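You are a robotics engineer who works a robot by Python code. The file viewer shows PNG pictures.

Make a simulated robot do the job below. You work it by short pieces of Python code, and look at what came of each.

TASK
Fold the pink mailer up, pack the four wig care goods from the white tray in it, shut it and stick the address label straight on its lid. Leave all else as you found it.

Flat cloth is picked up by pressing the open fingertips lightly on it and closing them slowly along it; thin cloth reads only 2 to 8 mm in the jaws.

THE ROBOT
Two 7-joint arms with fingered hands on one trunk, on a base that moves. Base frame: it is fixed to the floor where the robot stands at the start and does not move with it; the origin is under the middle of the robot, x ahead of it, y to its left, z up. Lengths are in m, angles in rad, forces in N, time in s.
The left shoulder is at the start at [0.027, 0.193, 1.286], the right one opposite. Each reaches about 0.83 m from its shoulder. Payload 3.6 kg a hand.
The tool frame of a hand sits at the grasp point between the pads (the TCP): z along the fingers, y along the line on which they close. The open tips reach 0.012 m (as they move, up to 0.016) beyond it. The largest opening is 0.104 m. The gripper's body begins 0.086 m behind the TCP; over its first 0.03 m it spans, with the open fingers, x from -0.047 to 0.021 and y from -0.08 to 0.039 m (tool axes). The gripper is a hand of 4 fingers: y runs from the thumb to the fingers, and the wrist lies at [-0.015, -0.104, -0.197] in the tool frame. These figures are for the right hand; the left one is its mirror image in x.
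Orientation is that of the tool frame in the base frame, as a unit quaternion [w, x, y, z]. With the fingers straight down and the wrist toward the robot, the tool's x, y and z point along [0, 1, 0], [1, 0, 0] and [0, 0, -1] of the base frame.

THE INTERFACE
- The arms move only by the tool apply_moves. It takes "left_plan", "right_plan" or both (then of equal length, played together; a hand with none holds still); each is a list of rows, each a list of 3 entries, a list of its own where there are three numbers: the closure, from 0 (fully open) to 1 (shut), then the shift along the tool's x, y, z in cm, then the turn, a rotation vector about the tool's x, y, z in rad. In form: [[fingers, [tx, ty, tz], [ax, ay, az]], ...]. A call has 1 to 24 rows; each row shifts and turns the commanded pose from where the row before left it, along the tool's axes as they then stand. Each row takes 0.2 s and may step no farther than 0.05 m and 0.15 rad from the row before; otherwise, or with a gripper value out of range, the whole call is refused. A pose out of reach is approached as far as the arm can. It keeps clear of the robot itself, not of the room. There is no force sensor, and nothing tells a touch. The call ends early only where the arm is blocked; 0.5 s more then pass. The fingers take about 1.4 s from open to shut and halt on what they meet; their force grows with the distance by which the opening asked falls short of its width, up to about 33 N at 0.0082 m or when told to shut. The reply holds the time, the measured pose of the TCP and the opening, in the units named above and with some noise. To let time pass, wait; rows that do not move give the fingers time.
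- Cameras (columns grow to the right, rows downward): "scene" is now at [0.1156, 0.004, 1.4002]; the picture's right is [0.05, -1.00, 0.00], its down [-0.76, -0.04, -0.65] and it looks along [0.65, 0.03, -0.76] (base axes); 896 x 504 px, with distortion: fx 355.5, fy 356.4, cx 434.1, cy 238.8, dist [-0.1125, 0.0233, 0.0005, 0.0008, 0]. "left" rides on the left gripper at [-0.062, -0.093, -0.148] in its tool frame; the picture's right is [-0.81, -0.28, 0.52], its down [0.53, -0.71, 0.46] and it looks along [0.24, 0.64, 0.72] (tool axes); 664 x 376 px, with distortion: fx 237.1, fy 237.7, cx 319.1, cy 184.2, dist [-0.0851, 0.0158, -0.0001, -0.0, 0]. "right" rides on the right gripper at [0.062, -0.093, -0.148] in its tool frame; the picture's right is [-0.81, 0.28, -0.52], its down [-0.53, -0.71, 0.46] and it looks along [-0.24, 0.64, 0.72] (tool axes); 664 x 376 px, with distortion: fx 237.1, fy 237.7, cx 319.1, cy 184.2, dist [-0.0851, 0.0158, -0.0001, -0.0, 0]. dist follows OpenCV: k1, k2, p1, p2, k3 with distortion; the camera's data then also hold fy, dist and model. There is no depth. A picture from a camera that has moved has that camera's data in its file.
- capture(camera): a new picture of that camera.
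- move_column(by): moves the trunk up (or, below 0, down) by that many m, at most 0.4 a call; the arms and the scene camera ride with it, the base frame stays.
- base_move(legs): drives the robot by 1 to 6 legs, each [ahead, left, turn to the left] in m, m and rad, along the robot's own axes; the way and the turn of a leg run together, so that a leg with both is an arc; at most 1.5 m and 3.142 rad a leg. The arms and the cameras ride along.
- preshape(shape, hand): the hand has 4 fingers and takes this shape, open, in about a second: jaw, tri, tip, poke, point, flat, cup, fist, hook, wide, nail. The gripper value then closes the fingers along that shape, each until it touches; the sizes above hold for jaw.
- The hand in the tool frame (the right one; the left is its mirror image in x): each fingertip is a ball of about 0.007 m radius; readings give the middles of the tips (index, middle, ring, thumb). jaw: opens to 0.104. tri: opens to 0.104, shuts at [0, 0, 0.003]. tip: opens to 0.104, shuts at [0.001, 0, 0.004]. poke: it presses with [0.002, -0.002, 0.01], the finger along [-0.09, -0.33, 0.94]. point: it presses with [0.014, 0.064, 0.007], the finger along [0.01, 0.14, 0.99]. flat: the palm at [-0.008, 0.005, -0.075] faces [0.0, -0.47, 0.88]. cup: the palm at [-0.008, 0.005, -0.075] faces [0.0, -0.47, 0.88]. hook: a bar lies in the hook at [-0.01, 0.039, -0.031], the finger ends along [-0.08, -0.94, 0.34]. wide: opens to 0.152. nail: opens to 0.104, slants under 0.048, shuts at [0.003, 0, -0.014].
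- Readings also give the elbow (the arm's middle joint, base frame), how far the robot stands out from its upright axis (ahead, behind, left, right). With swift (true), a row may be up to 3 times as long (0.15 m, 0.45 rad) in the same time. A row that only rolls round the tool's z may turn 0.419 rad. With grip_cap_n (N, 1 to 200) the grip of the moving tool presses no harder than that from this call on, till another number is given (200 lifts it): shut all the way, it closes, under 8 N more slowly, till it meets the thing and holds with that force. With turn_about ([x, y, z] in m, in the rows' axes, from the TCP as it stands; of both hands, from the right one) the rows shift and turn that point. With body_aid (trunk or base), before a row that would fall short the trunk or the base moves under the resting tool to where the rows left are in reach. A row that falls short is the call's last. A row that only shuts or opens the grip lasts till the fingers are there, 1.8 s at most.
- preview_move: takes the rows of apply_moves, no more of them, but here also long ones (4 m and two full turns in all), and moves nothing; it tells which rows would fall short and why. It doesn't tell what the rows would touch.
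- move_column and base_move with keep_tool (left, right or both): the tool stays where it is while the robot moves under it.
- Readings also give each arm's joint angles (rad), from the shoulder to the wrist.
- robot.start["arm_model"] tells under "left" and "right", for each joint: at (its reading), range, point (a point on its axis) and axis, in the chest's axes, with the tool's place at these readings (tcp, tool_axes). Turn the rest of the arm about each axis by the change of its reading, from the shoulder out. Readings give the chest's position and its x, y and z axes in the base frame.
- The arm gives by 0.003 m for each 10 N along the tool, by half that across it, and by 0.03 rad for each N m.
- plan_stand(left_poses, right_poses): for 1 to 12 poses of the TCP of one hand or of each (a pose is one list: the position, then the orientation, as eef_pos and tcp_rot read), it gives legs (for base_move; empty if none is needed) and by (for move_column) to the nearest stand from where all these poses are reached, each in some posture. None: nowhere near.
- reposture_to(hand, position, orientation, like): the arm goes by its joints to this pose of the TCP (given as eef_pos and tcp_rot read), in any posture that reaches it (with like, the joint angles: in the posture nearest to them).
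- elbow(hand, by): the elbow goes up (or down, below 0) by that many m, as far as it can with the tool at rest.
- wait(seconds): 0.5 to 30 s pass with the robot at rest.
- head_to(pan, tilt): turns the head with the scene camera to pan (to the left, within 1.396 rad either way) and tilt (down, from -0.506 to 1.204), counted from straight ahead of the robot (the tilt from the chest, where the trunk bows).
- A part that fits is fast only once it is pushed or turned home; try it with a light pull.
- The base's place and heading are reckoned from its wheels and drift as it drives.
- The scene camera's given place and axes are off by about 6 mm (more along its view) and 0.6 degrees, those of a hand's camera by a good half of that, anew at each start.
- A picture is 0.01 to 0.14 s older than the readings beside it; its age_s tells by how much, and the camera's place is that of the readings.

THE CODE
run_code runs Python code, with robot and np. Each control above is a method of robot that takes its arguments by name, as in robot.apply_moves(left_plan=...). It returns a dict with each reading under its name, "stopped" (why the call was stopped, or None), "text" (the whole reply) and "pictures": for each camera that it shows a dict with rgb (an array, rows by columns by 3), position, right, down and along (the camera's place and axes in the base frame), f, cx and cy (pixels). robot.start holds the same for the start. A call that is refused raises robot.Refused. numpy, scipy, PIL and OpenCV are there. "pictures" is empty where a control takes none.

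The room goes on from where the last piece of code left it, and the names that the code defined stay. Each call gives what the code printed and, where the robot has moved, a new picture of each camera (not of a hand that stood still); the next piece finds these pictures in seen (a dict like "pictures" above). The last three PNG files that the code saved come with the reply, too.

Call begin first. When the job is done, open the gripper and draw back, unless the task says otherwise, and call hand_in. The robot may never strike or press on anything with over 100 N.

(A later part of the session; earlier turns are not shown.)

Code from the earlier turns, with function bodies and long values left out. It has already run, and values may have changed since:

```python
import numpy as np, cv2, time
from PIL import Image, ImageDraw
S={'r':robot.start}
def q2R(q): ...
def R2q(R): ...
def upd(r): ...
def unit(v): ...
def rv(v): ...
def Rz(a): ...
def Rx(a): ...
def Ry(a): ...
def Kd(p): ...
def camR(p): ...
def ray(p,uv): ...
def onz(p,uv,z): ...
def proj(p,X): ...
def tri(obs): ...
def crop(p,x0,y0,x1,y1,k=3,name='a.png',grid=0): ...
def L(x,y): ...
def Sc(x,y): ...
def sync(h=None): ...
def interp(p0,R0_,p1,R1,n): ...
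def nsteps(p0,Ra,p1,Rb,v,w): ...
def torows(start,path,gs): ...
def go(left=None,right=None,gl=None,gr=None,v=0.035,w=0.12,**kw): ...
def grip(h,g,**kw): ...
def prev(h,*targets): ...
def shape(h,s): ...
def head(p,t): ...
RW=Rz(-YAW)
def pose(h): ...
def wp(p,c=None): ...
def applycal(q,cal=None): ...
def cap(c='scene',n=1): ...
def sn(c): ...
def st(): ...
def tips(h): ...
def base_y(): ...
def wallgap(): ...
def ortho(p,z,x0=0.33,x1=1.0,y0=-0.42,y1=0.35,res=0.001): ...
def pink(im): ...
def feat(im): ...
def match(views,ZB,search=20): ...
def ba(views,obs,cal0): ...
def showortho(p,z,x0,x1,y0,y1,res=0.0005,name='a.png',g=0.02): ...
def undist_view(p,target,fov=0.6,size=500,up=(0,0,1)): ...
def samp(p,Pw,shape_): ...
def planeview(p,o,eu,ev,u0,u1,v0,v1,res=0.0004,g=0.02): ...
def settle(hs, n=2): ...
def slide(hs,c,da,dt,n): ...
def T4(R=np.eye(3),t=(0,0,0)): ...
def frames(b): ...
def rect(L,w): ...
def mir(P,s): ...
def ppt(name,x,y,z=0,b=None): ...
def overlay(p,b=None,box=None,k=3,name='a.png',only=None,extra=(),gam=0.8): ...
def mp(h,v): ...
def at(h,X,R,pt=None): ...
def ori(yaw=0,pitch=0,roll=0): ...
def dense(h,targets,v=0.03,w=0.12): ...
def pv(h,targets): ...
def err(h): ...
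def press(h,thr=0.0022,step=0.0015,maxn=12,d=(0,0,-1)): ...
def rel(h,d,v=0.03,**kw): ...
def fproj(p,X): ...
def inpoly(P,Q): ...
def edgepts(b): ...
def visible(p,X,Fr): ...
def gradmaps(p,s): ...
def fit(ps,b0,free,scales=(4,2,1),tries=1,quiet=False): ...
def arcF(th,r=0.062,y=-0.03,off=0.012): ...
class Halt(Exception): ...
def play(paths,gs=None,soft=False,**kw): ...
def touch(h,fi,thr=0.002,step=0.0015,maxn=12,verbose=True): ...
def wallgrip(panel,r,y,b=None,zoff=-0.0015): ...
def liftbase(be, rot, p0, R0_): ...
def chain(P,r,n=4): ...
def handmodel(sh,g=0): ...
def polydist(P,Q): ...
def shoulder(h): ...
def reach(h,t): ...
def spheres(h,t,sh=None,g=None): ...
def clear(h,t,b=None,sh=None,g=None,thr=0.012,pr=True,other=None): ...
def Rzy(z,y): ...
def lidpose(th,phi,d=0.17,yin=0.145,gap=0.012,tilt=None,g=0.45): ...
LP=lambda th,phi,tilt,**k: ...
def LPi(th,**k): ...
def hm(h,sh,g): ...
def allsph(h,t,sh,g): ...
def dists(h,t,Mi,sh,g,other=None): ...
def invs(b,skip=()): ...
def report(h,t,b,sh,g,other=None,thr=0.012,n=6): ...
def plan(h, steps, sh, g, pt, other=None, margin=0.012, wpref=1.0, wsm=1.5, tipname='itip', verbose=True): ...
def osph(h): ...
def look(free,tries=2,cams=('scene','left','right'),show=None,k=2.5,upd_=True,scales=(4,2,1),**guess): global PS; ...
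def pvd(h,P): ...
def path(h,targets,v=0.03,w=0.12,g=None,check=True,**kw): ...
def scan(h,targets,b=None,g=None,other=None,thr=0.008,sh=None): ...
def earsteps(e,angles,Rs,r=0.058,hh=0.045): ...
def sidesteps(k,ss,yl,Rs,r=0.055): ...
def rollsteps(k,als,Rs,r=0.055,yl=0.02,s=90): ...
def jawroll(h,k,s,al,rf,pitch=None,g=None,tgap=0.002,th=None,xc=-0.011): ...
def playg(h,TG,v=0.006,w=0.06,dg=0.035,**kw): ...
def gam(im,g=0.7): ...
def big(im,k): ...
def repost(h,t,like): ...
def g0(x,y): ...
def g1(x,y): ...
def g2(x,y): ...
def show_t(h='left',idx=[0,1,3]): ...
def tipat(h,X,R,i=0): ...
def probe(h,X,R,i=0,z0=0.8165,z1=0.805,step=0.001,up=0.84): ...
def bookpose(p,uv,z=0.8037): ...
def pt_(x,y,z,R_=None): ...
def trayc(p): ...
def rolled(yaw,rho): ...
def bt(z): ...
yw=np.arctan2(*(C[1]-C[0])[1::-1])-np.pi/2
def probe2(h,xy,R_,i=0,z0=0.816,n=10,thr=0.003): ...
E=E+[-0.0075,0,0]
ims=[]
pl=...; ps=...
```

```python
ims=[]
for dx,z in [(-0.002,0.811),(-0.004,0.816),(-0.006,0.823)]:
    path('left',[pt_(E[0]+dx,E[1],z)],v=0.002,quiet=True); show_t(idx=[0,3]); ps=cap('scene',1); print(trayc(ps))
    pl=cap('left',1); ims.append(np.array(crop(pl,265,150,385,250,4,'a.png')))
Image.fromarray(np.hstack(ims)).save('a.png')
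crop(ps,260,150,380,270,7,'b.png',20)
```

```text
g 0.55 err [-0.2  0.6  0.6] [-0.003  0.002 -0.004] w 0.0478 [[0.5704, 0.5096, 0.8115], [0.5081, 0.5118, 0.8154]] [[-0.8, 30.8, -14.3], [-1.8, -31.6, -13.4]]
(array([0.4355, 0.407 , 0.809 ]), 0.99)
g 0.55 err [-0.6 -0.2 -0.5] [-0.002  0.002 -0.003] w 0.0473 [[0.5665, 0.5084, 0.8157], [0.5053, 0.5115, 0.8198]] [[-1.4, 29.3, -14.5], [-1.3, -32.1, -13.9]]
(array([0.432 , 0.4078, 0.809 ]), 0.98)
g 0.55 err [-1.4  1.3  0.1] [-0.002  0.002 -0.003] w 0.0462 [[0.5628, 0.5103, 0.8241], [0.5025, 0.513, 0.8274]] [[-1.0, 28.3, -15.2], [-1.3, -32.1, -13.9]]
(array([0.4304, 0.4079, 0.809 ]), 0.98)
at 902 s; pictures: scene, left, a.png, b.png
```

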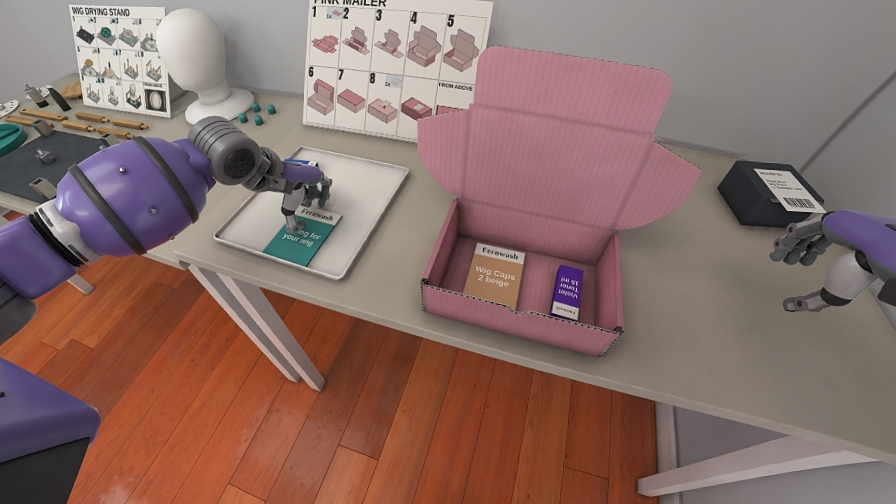

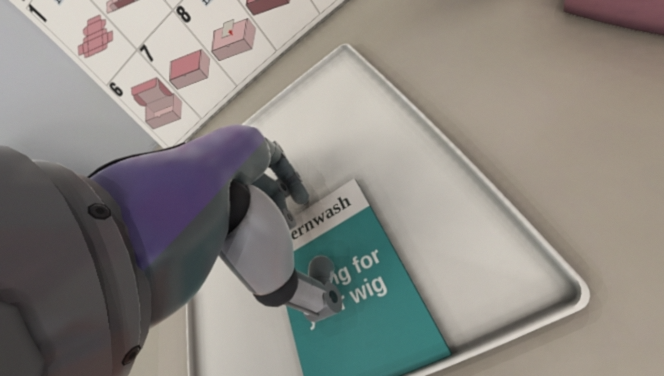

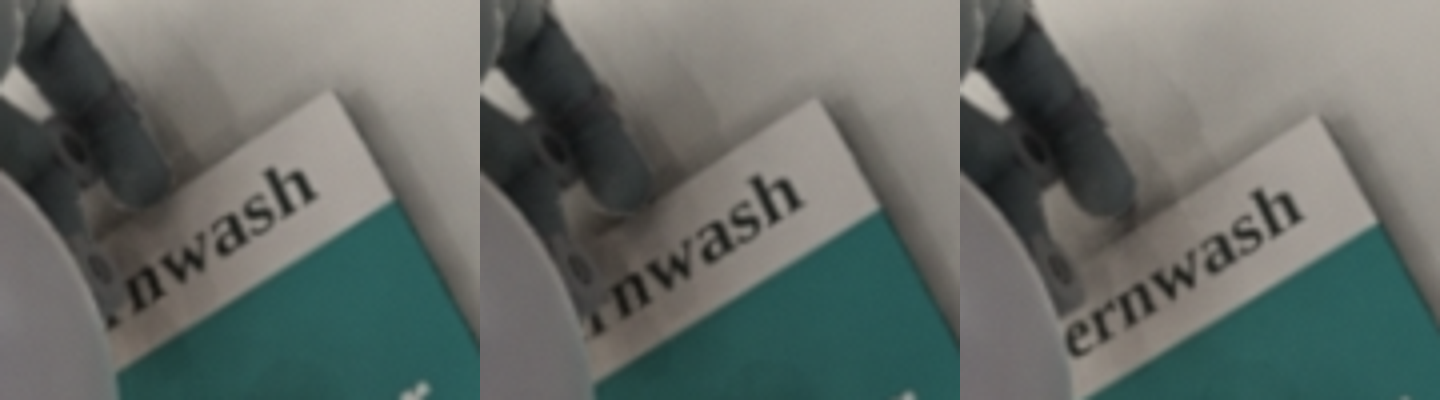

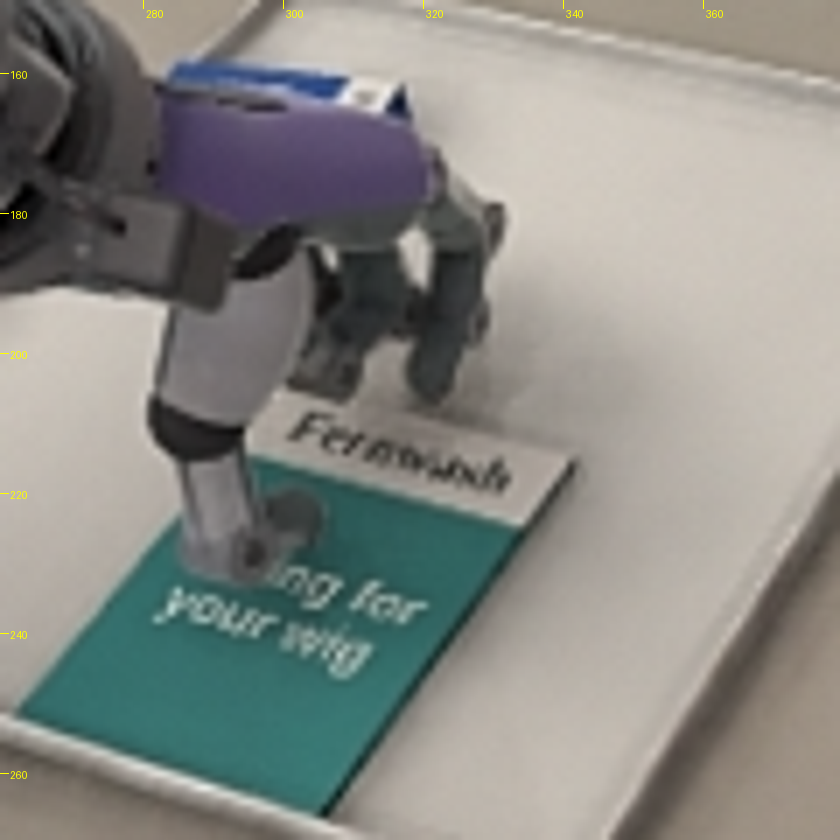

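```python
pl=cap('left',3); ps=cap('scene',3)
crop(pl,265,150,405,290,6,'a.png',10); crop(ps,290,190,360,280,10,'b.png',10)
print(tri([(pl,(353.5,178.3)),(ps,(341.3,214.3))]))
```

```text
(array([0.5574, 0.467 , 0.8064]), [array([-0.5, -1.1]), array([-0.2,  0.5])])
at 902 s; pictures: a.png, b.png
```

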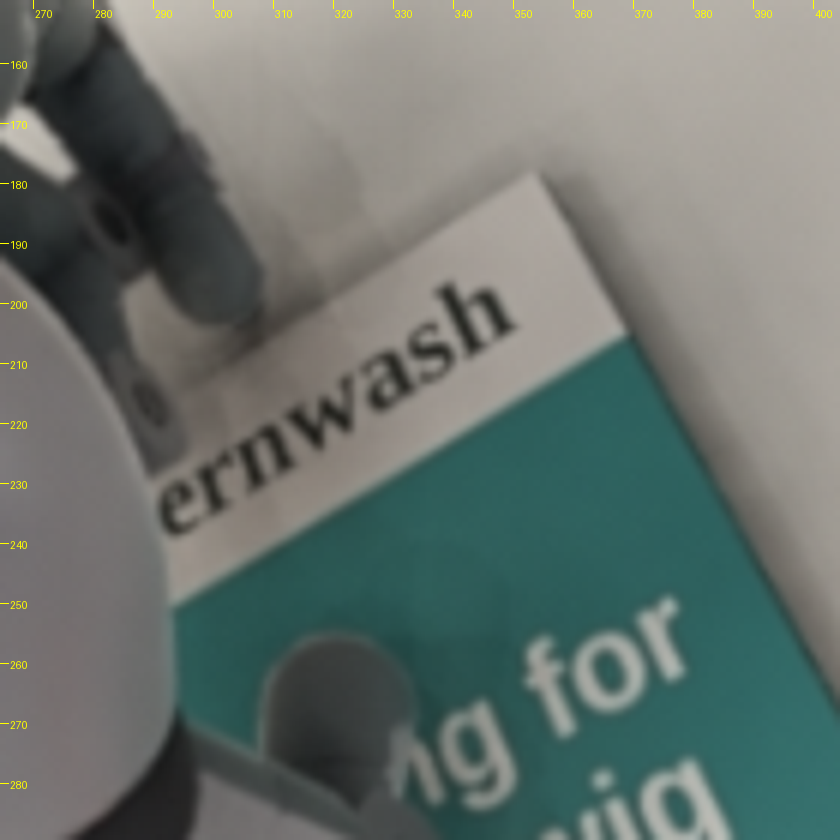

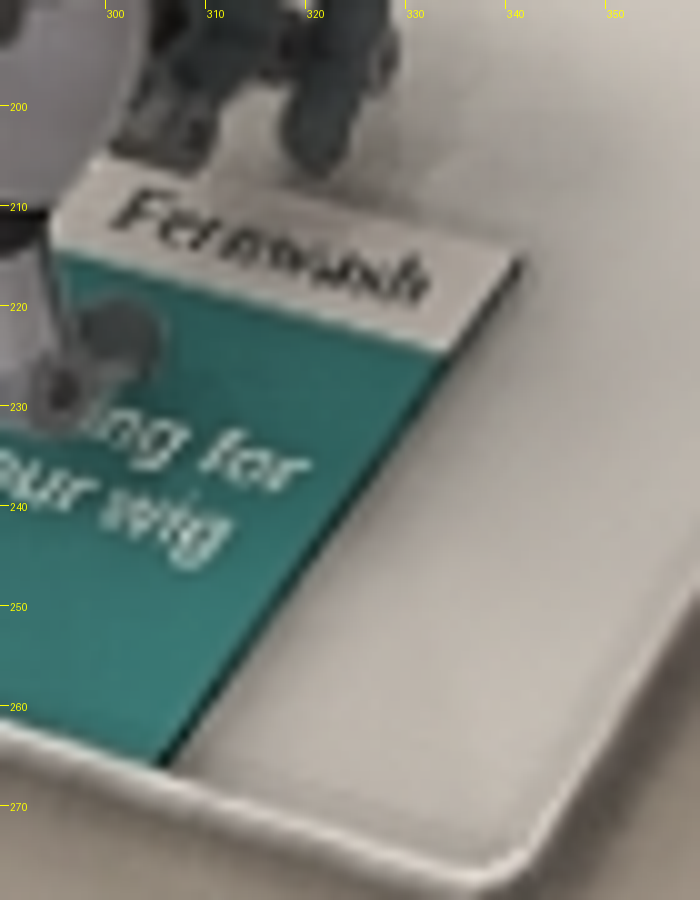

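```python
rel('left',(0,0,0.045),v=0.015)
shape('left','point'); upd(robot.wait(seconds=0.5))
f0=np.array(S['r']['left_fingertips'])[0]; R=ori(-0.03,0.27)
path('left',[pt_(0.59,0.533,0.84),pt_(0.59,0.533,0.812)],v=0.015,quiet=True)
press('left',thr=0.0018,step=0.001)
rel('left',(0.025,0,0),v=0.004); ps=cap('scene',1); print(trayc(ps))
rel('left',(0,0,0.025),v=0.012)
# draw the booklet 7 mm off the near rim
path('left',[pt_(0.555,0.510,0.835),pt_(0.555,0.510,0.815)],v=0.015,quiet=True)
press('left',thr=0.0016,step=0.001)
rel('left',(0.008,0,0),v=0.003); ps=cap('scene',1); print(trayc(ps))
rel('left',(0,0,0.03),v=0.012)
go(left=(np.array([0.43,0.47,0.95]),ori(0,0.1)),right=(np.array([0.39,-0.13,1.0]),ori(0,0.2)))
st(); print(S['r']['robot x, y, heading'])
```

```text
left at [0.5342 0.5101 0.8553] err mm [-0.7 -1.4 -0.7] rot [ 0.     0.002 -0.003] w 0.0473
left press cmd [0.5304 0.5494 0.7881] err [-0.6 -0.1  2.6] tips z [0.8084 0.8435 0.8483 0.8247] n 7
left at [0.5539 0.5493 0.7913] err mm [-1.5 -0.1  3.2] rot [-0.004 -0.013 -0.002] w 0.0
(array([0.4548, 0.4088, 0.809 ]), 0.99)
left at [0.5542 0.5497 0.8122] err mm [-1.3  0.3 -0.9] rot [-0.001 -0.     0.002] w 0.0
left press cmd [0.4954 0.5264 0.7941] err [-0.5  0.8  1.7] tips z [0.813  0.8486 0.8535 0.8297] n 4
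left at [0.5024 0.5269 0.7964] err mm [-1.   0.5  2.3] rot [-0.005 -0.008  0.001] w 0.096
(array([0.4549, 0.4088, 0.809 ]), 0.98)
left at [0.5    0.5278 0.823 ] err mm [-3.4  1.4 -1.1] rot [-0.002  0.002  0.   ] w 0.096
STOPPED None | ['right hand out of reach, approached as far as the arm can: row 4 (row 4: joint 4 at its end (1 is at the shoulder); short by 0.025 m and 0.0 rad)']
left [0.4432 0.4817 0.9237]
right [ 0.4328 -0.1429  0.9816]
Traceback (most recent call last):
  File "code142", line 14, in <module>
    go(left=(np.array([0.43,0.47,0.95]),ori(0,0.1)),right=(np.array([0.39,-0.13,1.0]),ori(0,0.2)))
    ~~^^^^^^^^^^^^^^^^^^^^^^^^^^^^^^^^^^^^^^^^^^^^^^^^^^^^^^^^^^^^^^^^^^^^^^^^^^^^^^^^^^^^^^^^^^^^
  File "code35", line 6, in play
    if not ok and not soft: raise Halt()
                            ^^^^^^^^^^^^
Halt
at 921 s; pictures: scene, right, left
```

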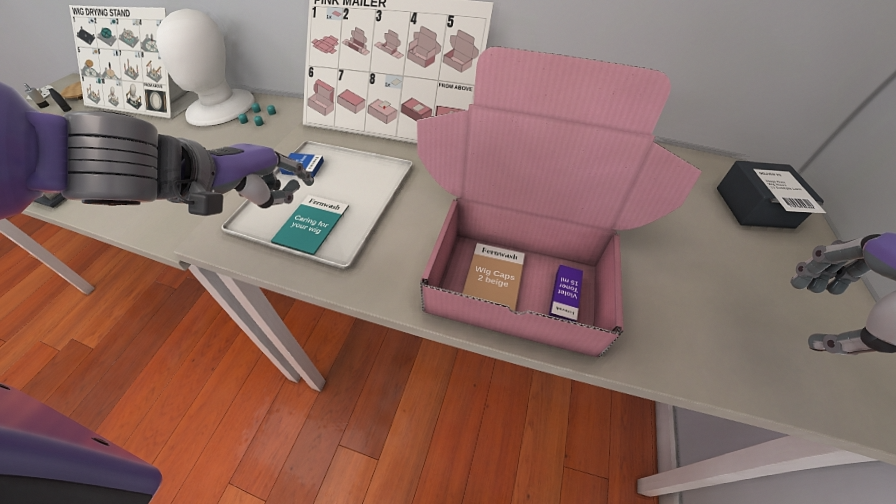

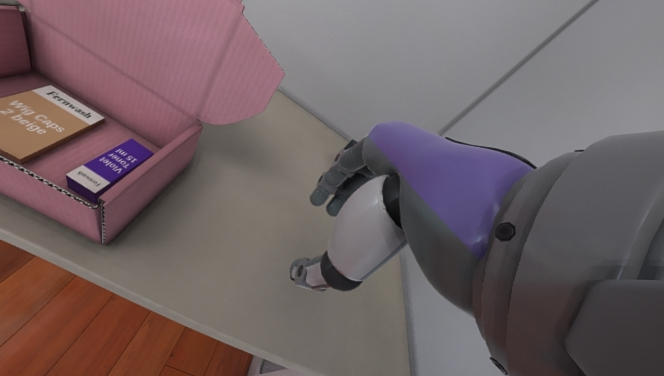

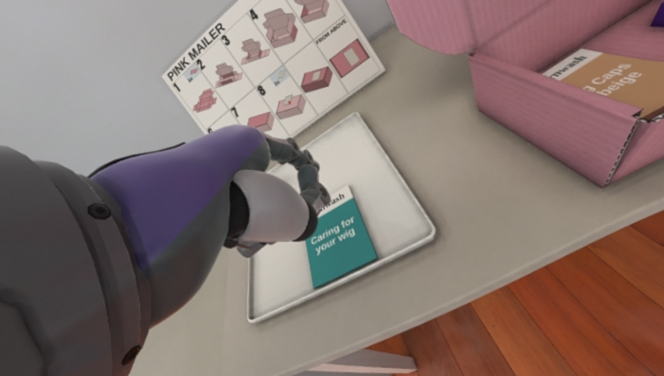

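```python
r=upd(robot.base_move(legs=[[0.0,0.28,0.0]])); print(r['stopped'], r['robot x, y, heading'], RW@np.r_[r['robot x, y, heading'][:2],0])
sync(); st()
head(0.15,0.9)
ps=cap('scene',3)
print(shoulder('left'),shoulder('right'))
crop(ps,230,150,530,330,3,'b.png',20)
```

```text
None [-0.1126, 0.4041, 0.283] [0.0022 0.4195 0.    ]
left [0.4423 0.7675 0.9229] y [ 0.99 -0.    0.13] z [ 0.13 -0.   -0.99] w 0.0 point q [0.483, 1.937, -0.415, 2.3, 0.627, -0.55, 1.37] elb [0.104 0.907 1.258]
right [0.4354 0.1419 0.982 ] y [0.98 0.01 0.2 ] z [ 0.2  -0.   -0.98] w 0.0463 jaw q [0.607, 0.911, 0.185, 2.513, 0.773, -1.602, 0.604] elb [ 0.121 -0.022  0.974]
t 924.0 stopped None out [0.514, 0.26, 0.565, 0.521]
[0.074  0.6108 1.1582] [0.0746 0.2256 1.1582]
at 925 s; pictures: scene, right, left, b.png
```

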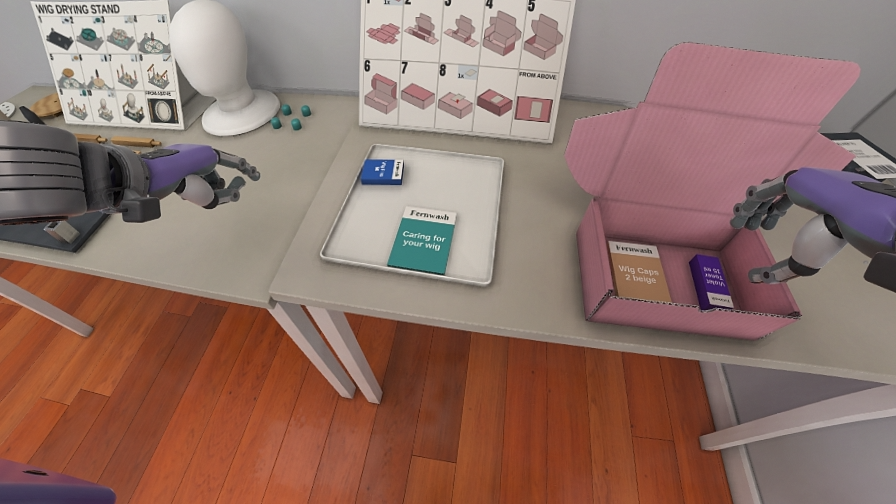

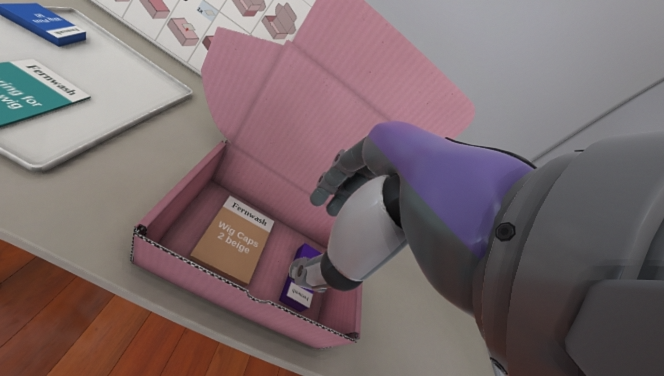

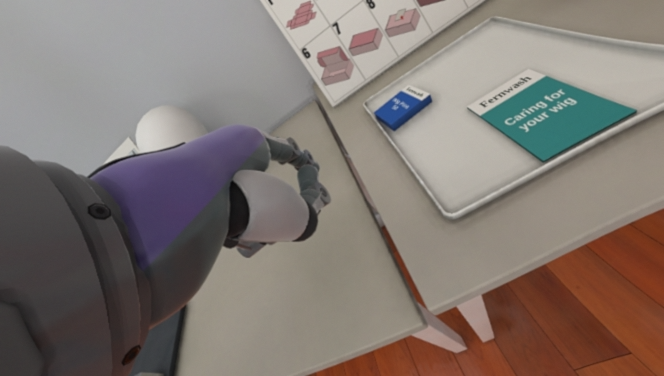

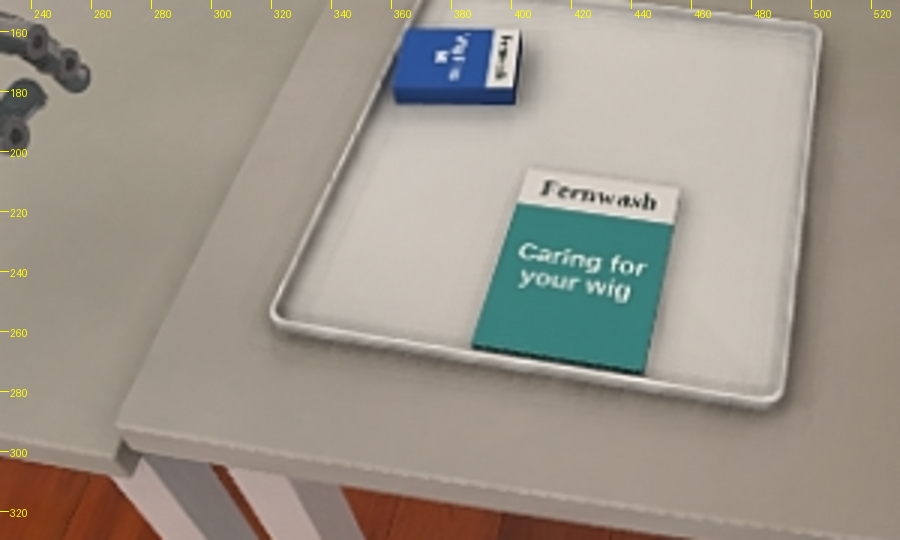

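```python
C=bookpose(ps,[(456,211.7),(444.2,272.4),(405,205.5),(387,264.2)])
cen=C.mean(0); yw=np.arctan2(*(C[0]-C[1]+C[2]-C[3])[1::-1]); print(cen,yw)
print('rim',onz(ps,[(321,256),(488,284),(503,159)],0.809))
u=np.array([np.cos(yw),np.sin(yw),0]); v_=np.array([-u[1],u[0],0])
b=look(['x','y','a','B','F'],show=None,cams=('scene','right'))
shape('right','point'); upd(robot.wait(seconds=0.6))
F0={h:np.array(S['r'][h+'_fingertips'])[0] for h in ('left','right')}; print(F0)
SG={'left':1,'right':-1}
def RR(h,p_=0.11,dl=0.15): return ori(yw-SG[h]*(np.pi/2-dl),p_)
def nt(h,du,dv,z,p_=0.11):
    X=cen+du*u+SG[h]*(0.0448+dv)*v_; X[2]=z; R_=RR(h,p_); return (X-R_@F0[h],R_)
TL=[(np.array([0.48,0.70,0.92]),ori(-0.7,0.1)),nt('left',-0.03,0.02,0.86)]
TR=[(np.array([0.46,0.30,0.97]),ori(0.6,0.1)),nt('right',-0.03,0.02,0.90),nt('right',-0.03,0.02,0.86)]
scan('right',TR+[nt('right',-0.03,0.02,0.81),nt('right',-0.06,0.0,0.82)]); scan('left',TL)
path('left',TL); path('right',TR); st()
```

```text
[[0.591, 0.4681, 0.8037], [0.466, 0.4707, 0.8037], [0.592, 0.5582, 0.8037], [0.4671, 0.5598, 0.8037]]
[0.529  0.5142 0.8037] -0.016861959964795645
rim [[0.4623 0.6651 0.809 ]
 [0.4526 0.4042 0.809 ]
 [0.7384 0.3936 0.809 ]]
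fit {'x': 0.5, 'y': 0.1379, 'a': 0.0039, 'B': 86.2, 'F': 83.4} score 60.54
{'left': array([-0.0146,  0.0632,  0.    ]), 'right': array([0.0149, 0.0631, 0.0005])}
scan right n 30 reach 0.24..0.46 {'table': (3, 'itip', 26)}
scan left n 15 reach 0.31..0.47 {}
left at [0.507  0.6419 0.8531] err mm [ 0.7 -1.8  0. ] rot [-0.004 -0.002 -0.005] w 0.0
right at [0.5021 0.3854 0.8525] err mm [-0.1 -0.2 -1.1] rot [ 0.    -0.     0.002] w 0.0
left [0.5066 0.6424 0.8531] y [ 0.13 -0.99  0.11] z [ 0.01 -0.11 -0.99] w 0.0 point q [-0.593, 2.438, 0.3, 1.525, 0.202, 0.745, 1.098] elb [0.304 0.806 1.239]
right [0.5021 0.3854 0.8525] y [0.16 0.98 0.11] z [ 0.02  0.11 -0.99] w 0.0 point q [1.185, 0.471, -0.644, 1.698, 1.271, -1.363, -0.67] elb [0.273 0.1   0.951]
t 934.5 stopped None out [0.56, 0.261, 0.467, 0.395]
at 935 s; pictures: scene, right, left
```

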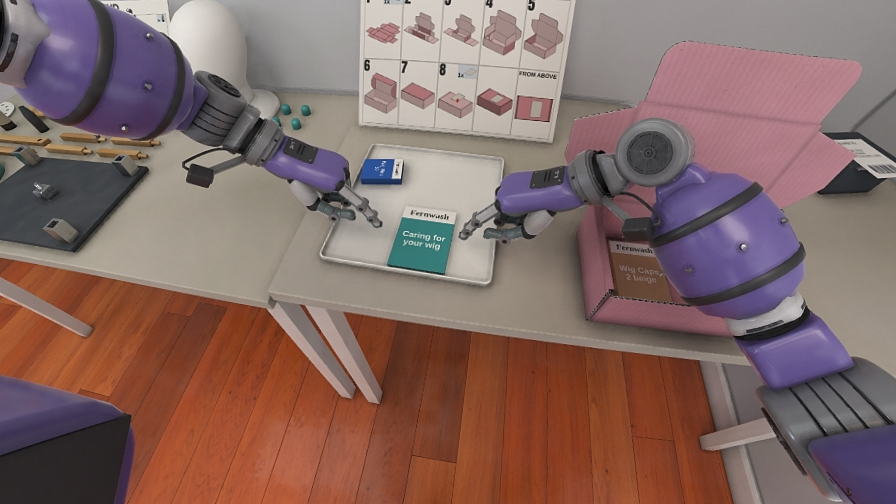

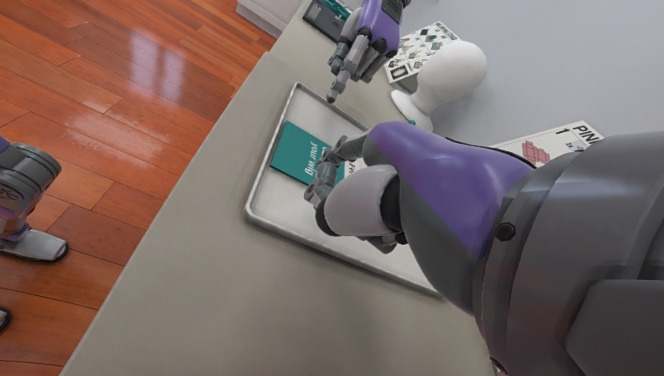

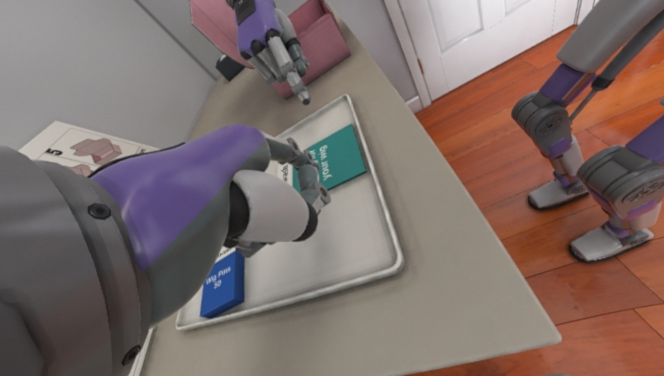

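```python
r=upd(robot.elbow(hand='right',by=0.08)); print(r['stopped'],RW@r['right_elbow'])
def both(du,dv,z,p_=0.11,v=0.01,quiet=True,zz=None):
    T={h:nt(h,du,dv,z if zz is None else zz[h],p_) for h in('left','right')}
    go(left=T['left'],right=T['right'],v=v,w=0.05,quiet=quiet)
def sb():
    o=[]
    for h in('left','right'):
        t=tips(h)[0]; d=t-cen; o.append('%s du %.1f dv %.1f z %.4f err %s f %s'%(h[0],d@u*1e3,(SG[h]*d@v_-0.0448)*1e3,t[2],(err(h)*1e3).round(1),(np.array(S['r'][h+'_fingertips'][0])*1e3).round(1)))
    print(' | '.join(o))
both(-0.03,0.017,0.83,v=0.015); both(-0.03,0.017,0.815,v=0.006); sb()
for z in [0.812,0.810,0.809,0.808]:
    both(-0.03,0.017,z,v=0.001); sb()
print(RW@S['r']['right_elbow'])
ps=cap('scene',2); pl=cap('left',2); pr=cap('right',2)
crop(ps,340,190,500,300,6,'b.png',20); crop(pl,250,80,410,220,5,'a.png',20); crop(pr,230,80,390,220,5,'c.png',20)
```

```text
None [0.2962 0.0492 1.0228]
l du -29.3 dv 15.7 z 0.8155 err [ 0.5 -1.3  0.6] f [-14.6  63.2   0. ] | r du -30.4 dv 17.8 z 0.8158 err [-0.3 -0.7  0.8] f [14.9 63.1  0.5]
l du -30.1 dv 16.0 z 0.8125 err [-0.2 -1.   0.4] f [-14.6  63.2   0. ] | r du -29.1 dv 18.2 z 0.8122 err [ 1.  -1.2  0.2] f [14.9 63.1  0.5]
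l du -29.9 dv 15.9 z 0.8101 err [-0.  -1.2 -0.2] f [-14.6  63.2   0. ] | r du -27.8 dv 19.2 z 0.8106 err [ 1.7 -0.7  0.1] f [14.1 61.7  0. ]
l du -29.3 dv 19.3 z 0.8090 err [-0.3 -0.3 -0.9] f [-13.6  60.9  -1. ] | r du -27.8 dv 19.3 z 0.8105 err [ 1.8 -0.8  1.1] f [14.1 61.7  0. ]
l du -29.9 dv 17.4 z 0.8079 err [-0.3 -0.4  0.2] f [-14.2  62.4   0.7] | r du -27.2 dv 19.1 z 0.8100 err [ 1.1 -1.5  1.5] f [13.  62.9  0.3]
[0.2849 0.0565 1.0043]
at 942 s; pictures: scene, right, left, b.png, a.png, c.png
```

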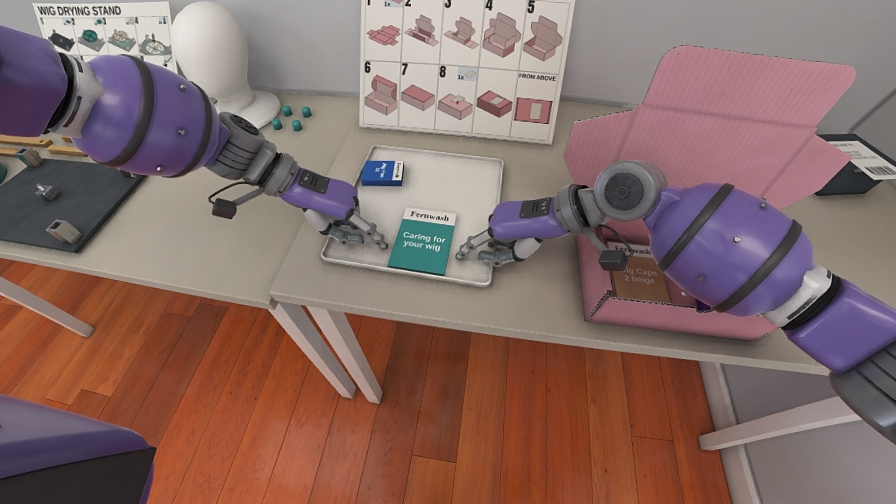

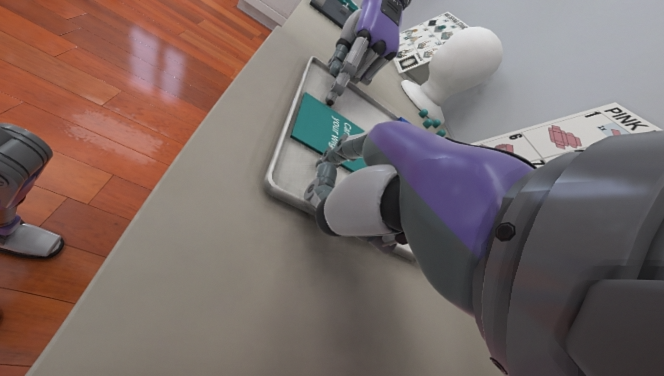

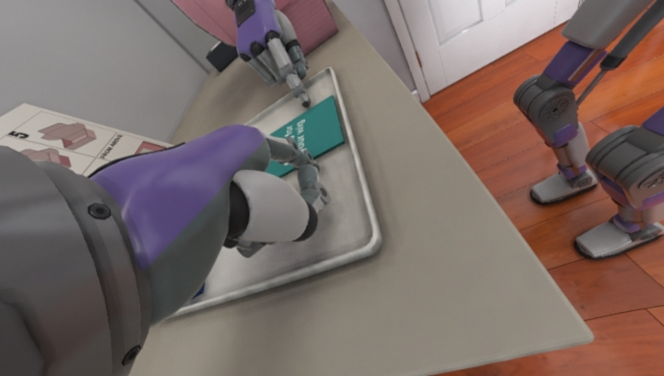

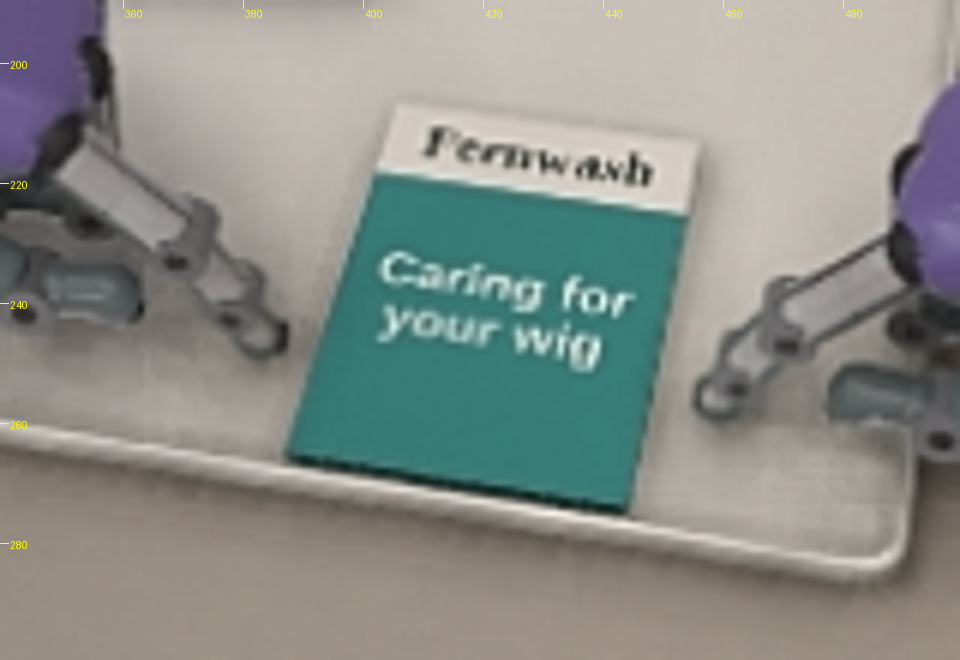

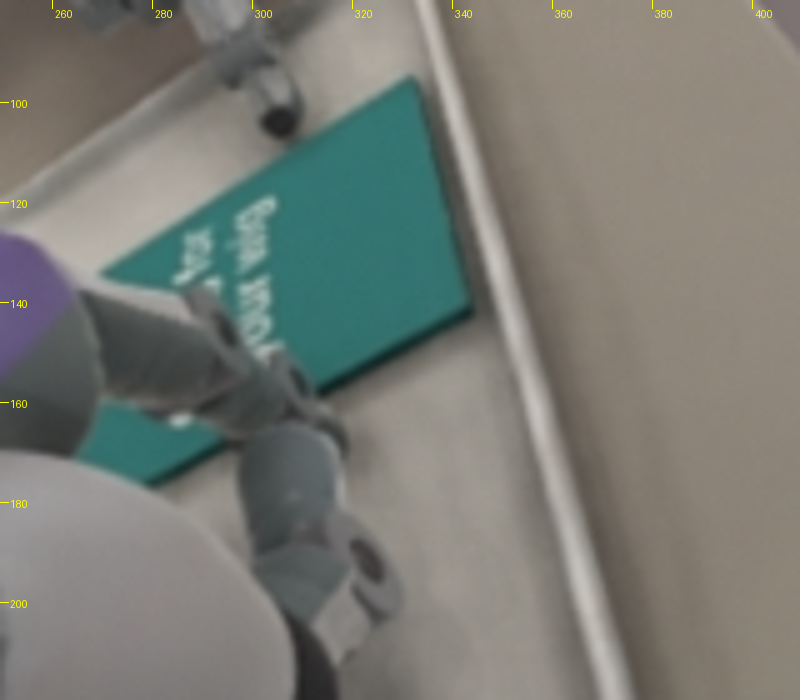

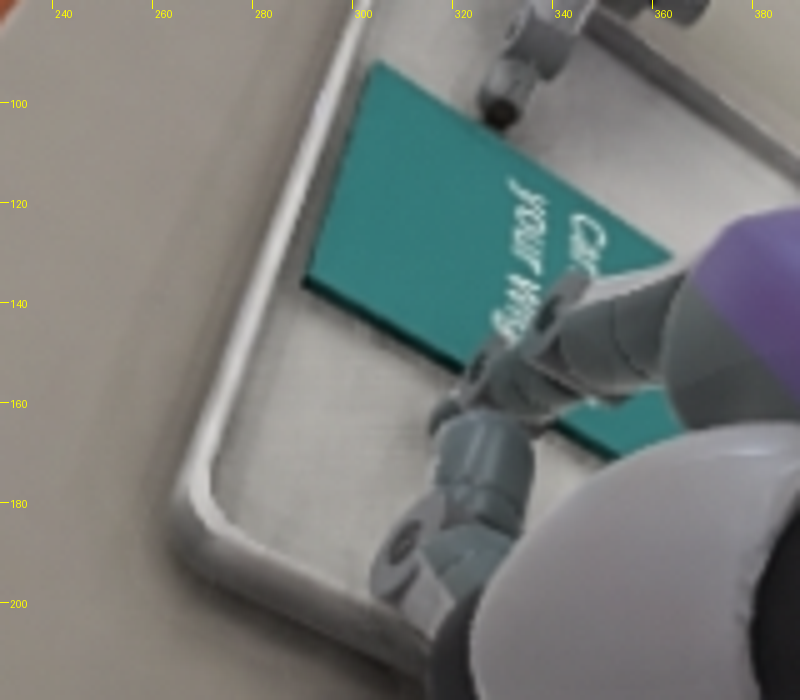

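```python
ZZ={'left':0.8083,'right':0.8093}
for dv in [0.011,0.008,0.006,0.004,0.0025]:
    both(-0.03,dv,0,zz=ZZ,v=0.0015); sb()
ps0=cap('scene',1); pl0=cap('left',1)
both(-0.03,0.002,0,zz={h:ZZ[h]+0.011 for h in ZZ},v=0.003); sb()
ps=cap('scene',2); pl=cap('left',2); pr=cap('right',2)
crop(ps,340,190,500,300,6,'b.png',20)
Image.fromarray(np.hstack([np.array(crop(x,250,70,380,210,5,'a.png',20)) for x in(pl0,pl)])).save('a.png'); crop(pr,250,70,380,210,5,'c.png',20)
```

```text
l du -28.8 dv 10.3 z 0.8098 err [ 0.4 -0.1  0.9] f [-14.   63.9  -0.1] | r du -27.1 dv 12.2 z 0.8086 err [ 1.1 -0.7 -1.1] f [13.  62.9  0.3]
l du -28.1 dv 8.2 z 0.8090 err [ 0.7 -1.2  0.9] f [-13.4  62.    0.4] | r du -27.7 dv 9.6 z 0.8108 err [ 0.9 -1.4 -0.4] f [13.6 63.3 -1.1]
l du -29.0 dv 5.9 z 0.8086 err [-0.1 -1.4  0.4] f [-13.4  62.    0.4] | r du -29.9 dv 7.6 z 0.8090 err [ 0.2 -0.5 -0.7] f [14.9 62.   0.1]
l du -29.6 dv 6.2 z 0.8081 err [-0.   0.5  1. ] f [-14.   61.4   1.5] | r du -28.1 dv 7.7 z 0.8104 err [ 0.9 -1.4 -0.3] f [13.5 61.1 -0.7]
l du -28.8 dv 5.6 z 0.8081 err [-0.1 -0.3  0.4] f [-12.9  60.    0.8] | r du -28.9 dv 7.2 z 0.8099 err [ 0.6 -1.6  1.2] f [13.8 60.1  1.2]
l du -30.0 dv 4.8 z 0.8185 err [-0.5  1.1 -0.1] f [-14.   61.5   0.3] | r du -26.6 dv 7.3 z 0.8186 err [ 2.1 -3.2 -1.2] f [13.2 61.1  0.6]
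at 948 s; pictures: scene, right, left, b.png, a.png, c.png
```

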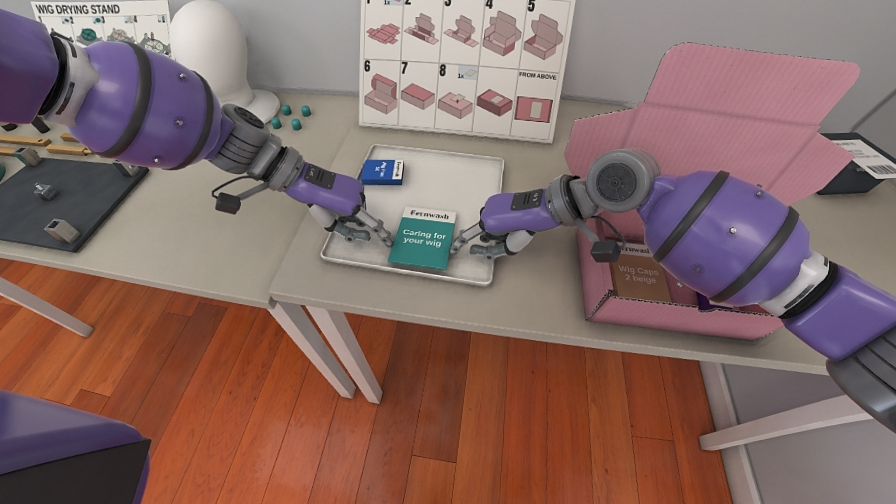

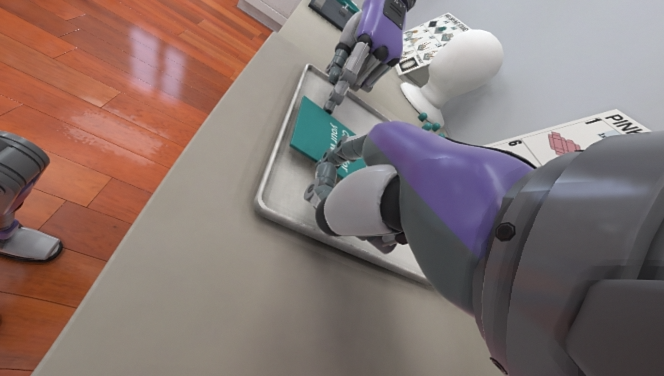

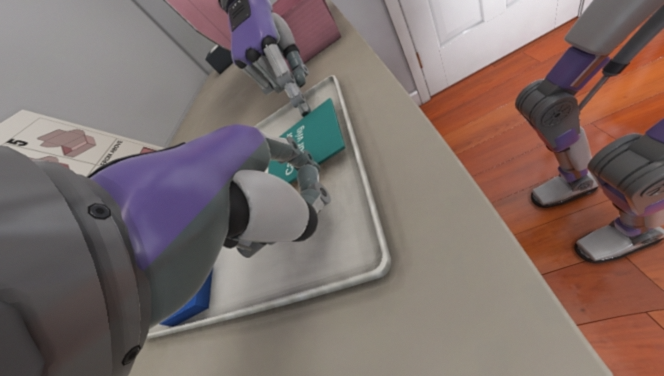

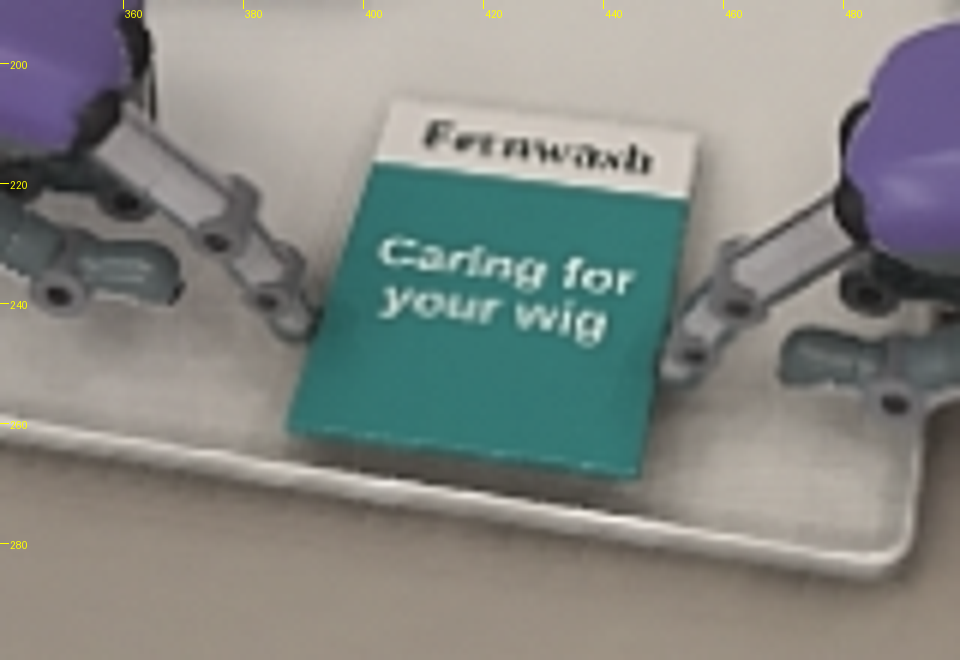

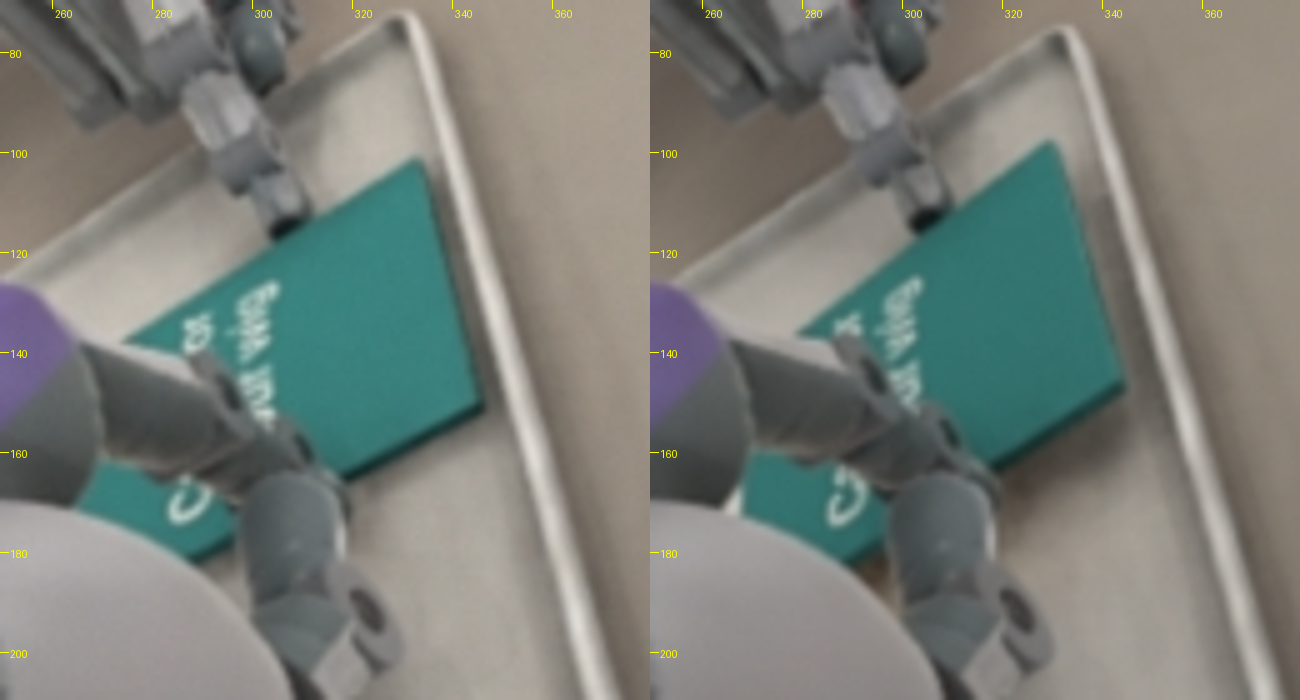

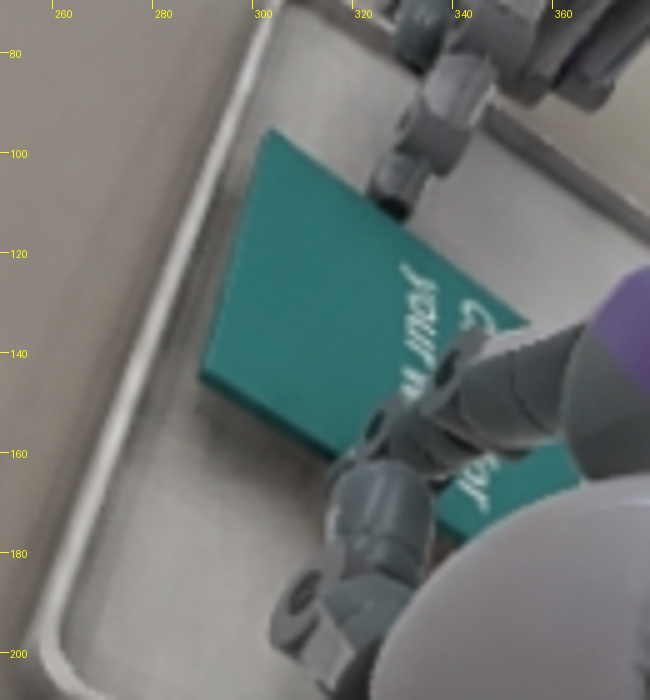

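```python
Z2={h:ZZ[h]+0.016 for h in ZZ}
both(-0.03,0.0015,0,zz=Z2,v=0.003); sb()
both(-0.058,0.0015,0,zz=Z2,v=0.004); sb()
ps=cap('scene',1); crop(ps,340,190,500,310,4,'a.png',20)
both(-0.083,0.0015,0,zz=Z2,v=0.004); sb()
ps=cap('scene',2); pl=cap('left',2)
crop(ps,340,190,500,310,6,'b.png',20); crop(pl,250,70,380,210,5,'c.png',20)
```

```text
right at [0.5036 0.3992 0.8163] err mm [ 1.  -4.8 -2.6] rot [-0.006  0.001  0.002] w 0.0958
l du -30.4 dv 5.8 z 0.8221 err [-0.7  1.  -0.7] f [-14.   59.8   1. ] | r du -26.8 dv 7.6 z 0.8215 err [ 1.  -4.8 -2.6] f [12.5 62.1  1.3]
right at [0.4756 0.4003 0.8168] err mm [ 1.1 -4.2 -2.1] rot [-0.006 -0.001  0.002] w 0.0958
l du -57.5 dv 3.3 z 0.8231 err [ 0.3  0.8 -1.4] f [-14.3  62.3  -0.5] | r du -55.6 dv 9.5 z 0.8214 err [ 1.1 -4.2 -2.1] f [13.  59.4  1.6]
right at [0.4514 0.4    0.818 ] err mm [ 1.9 -4.9 -0.9] rot [-0.006  0.001  0.002] w 0.0958
l du -82.3 dv 6.3 z 0.8216 err [ 0.6  2.6 -1.4] f [-14.3  60.9   0.7] | r du -80.0 dv 7.5 z 0.8246 err [ 1.9 -4.9 -0.9] f [13.6 62.2 -0.1]
at 953 s; pictures: scene, right, left, a.png, b.png, c.png
```

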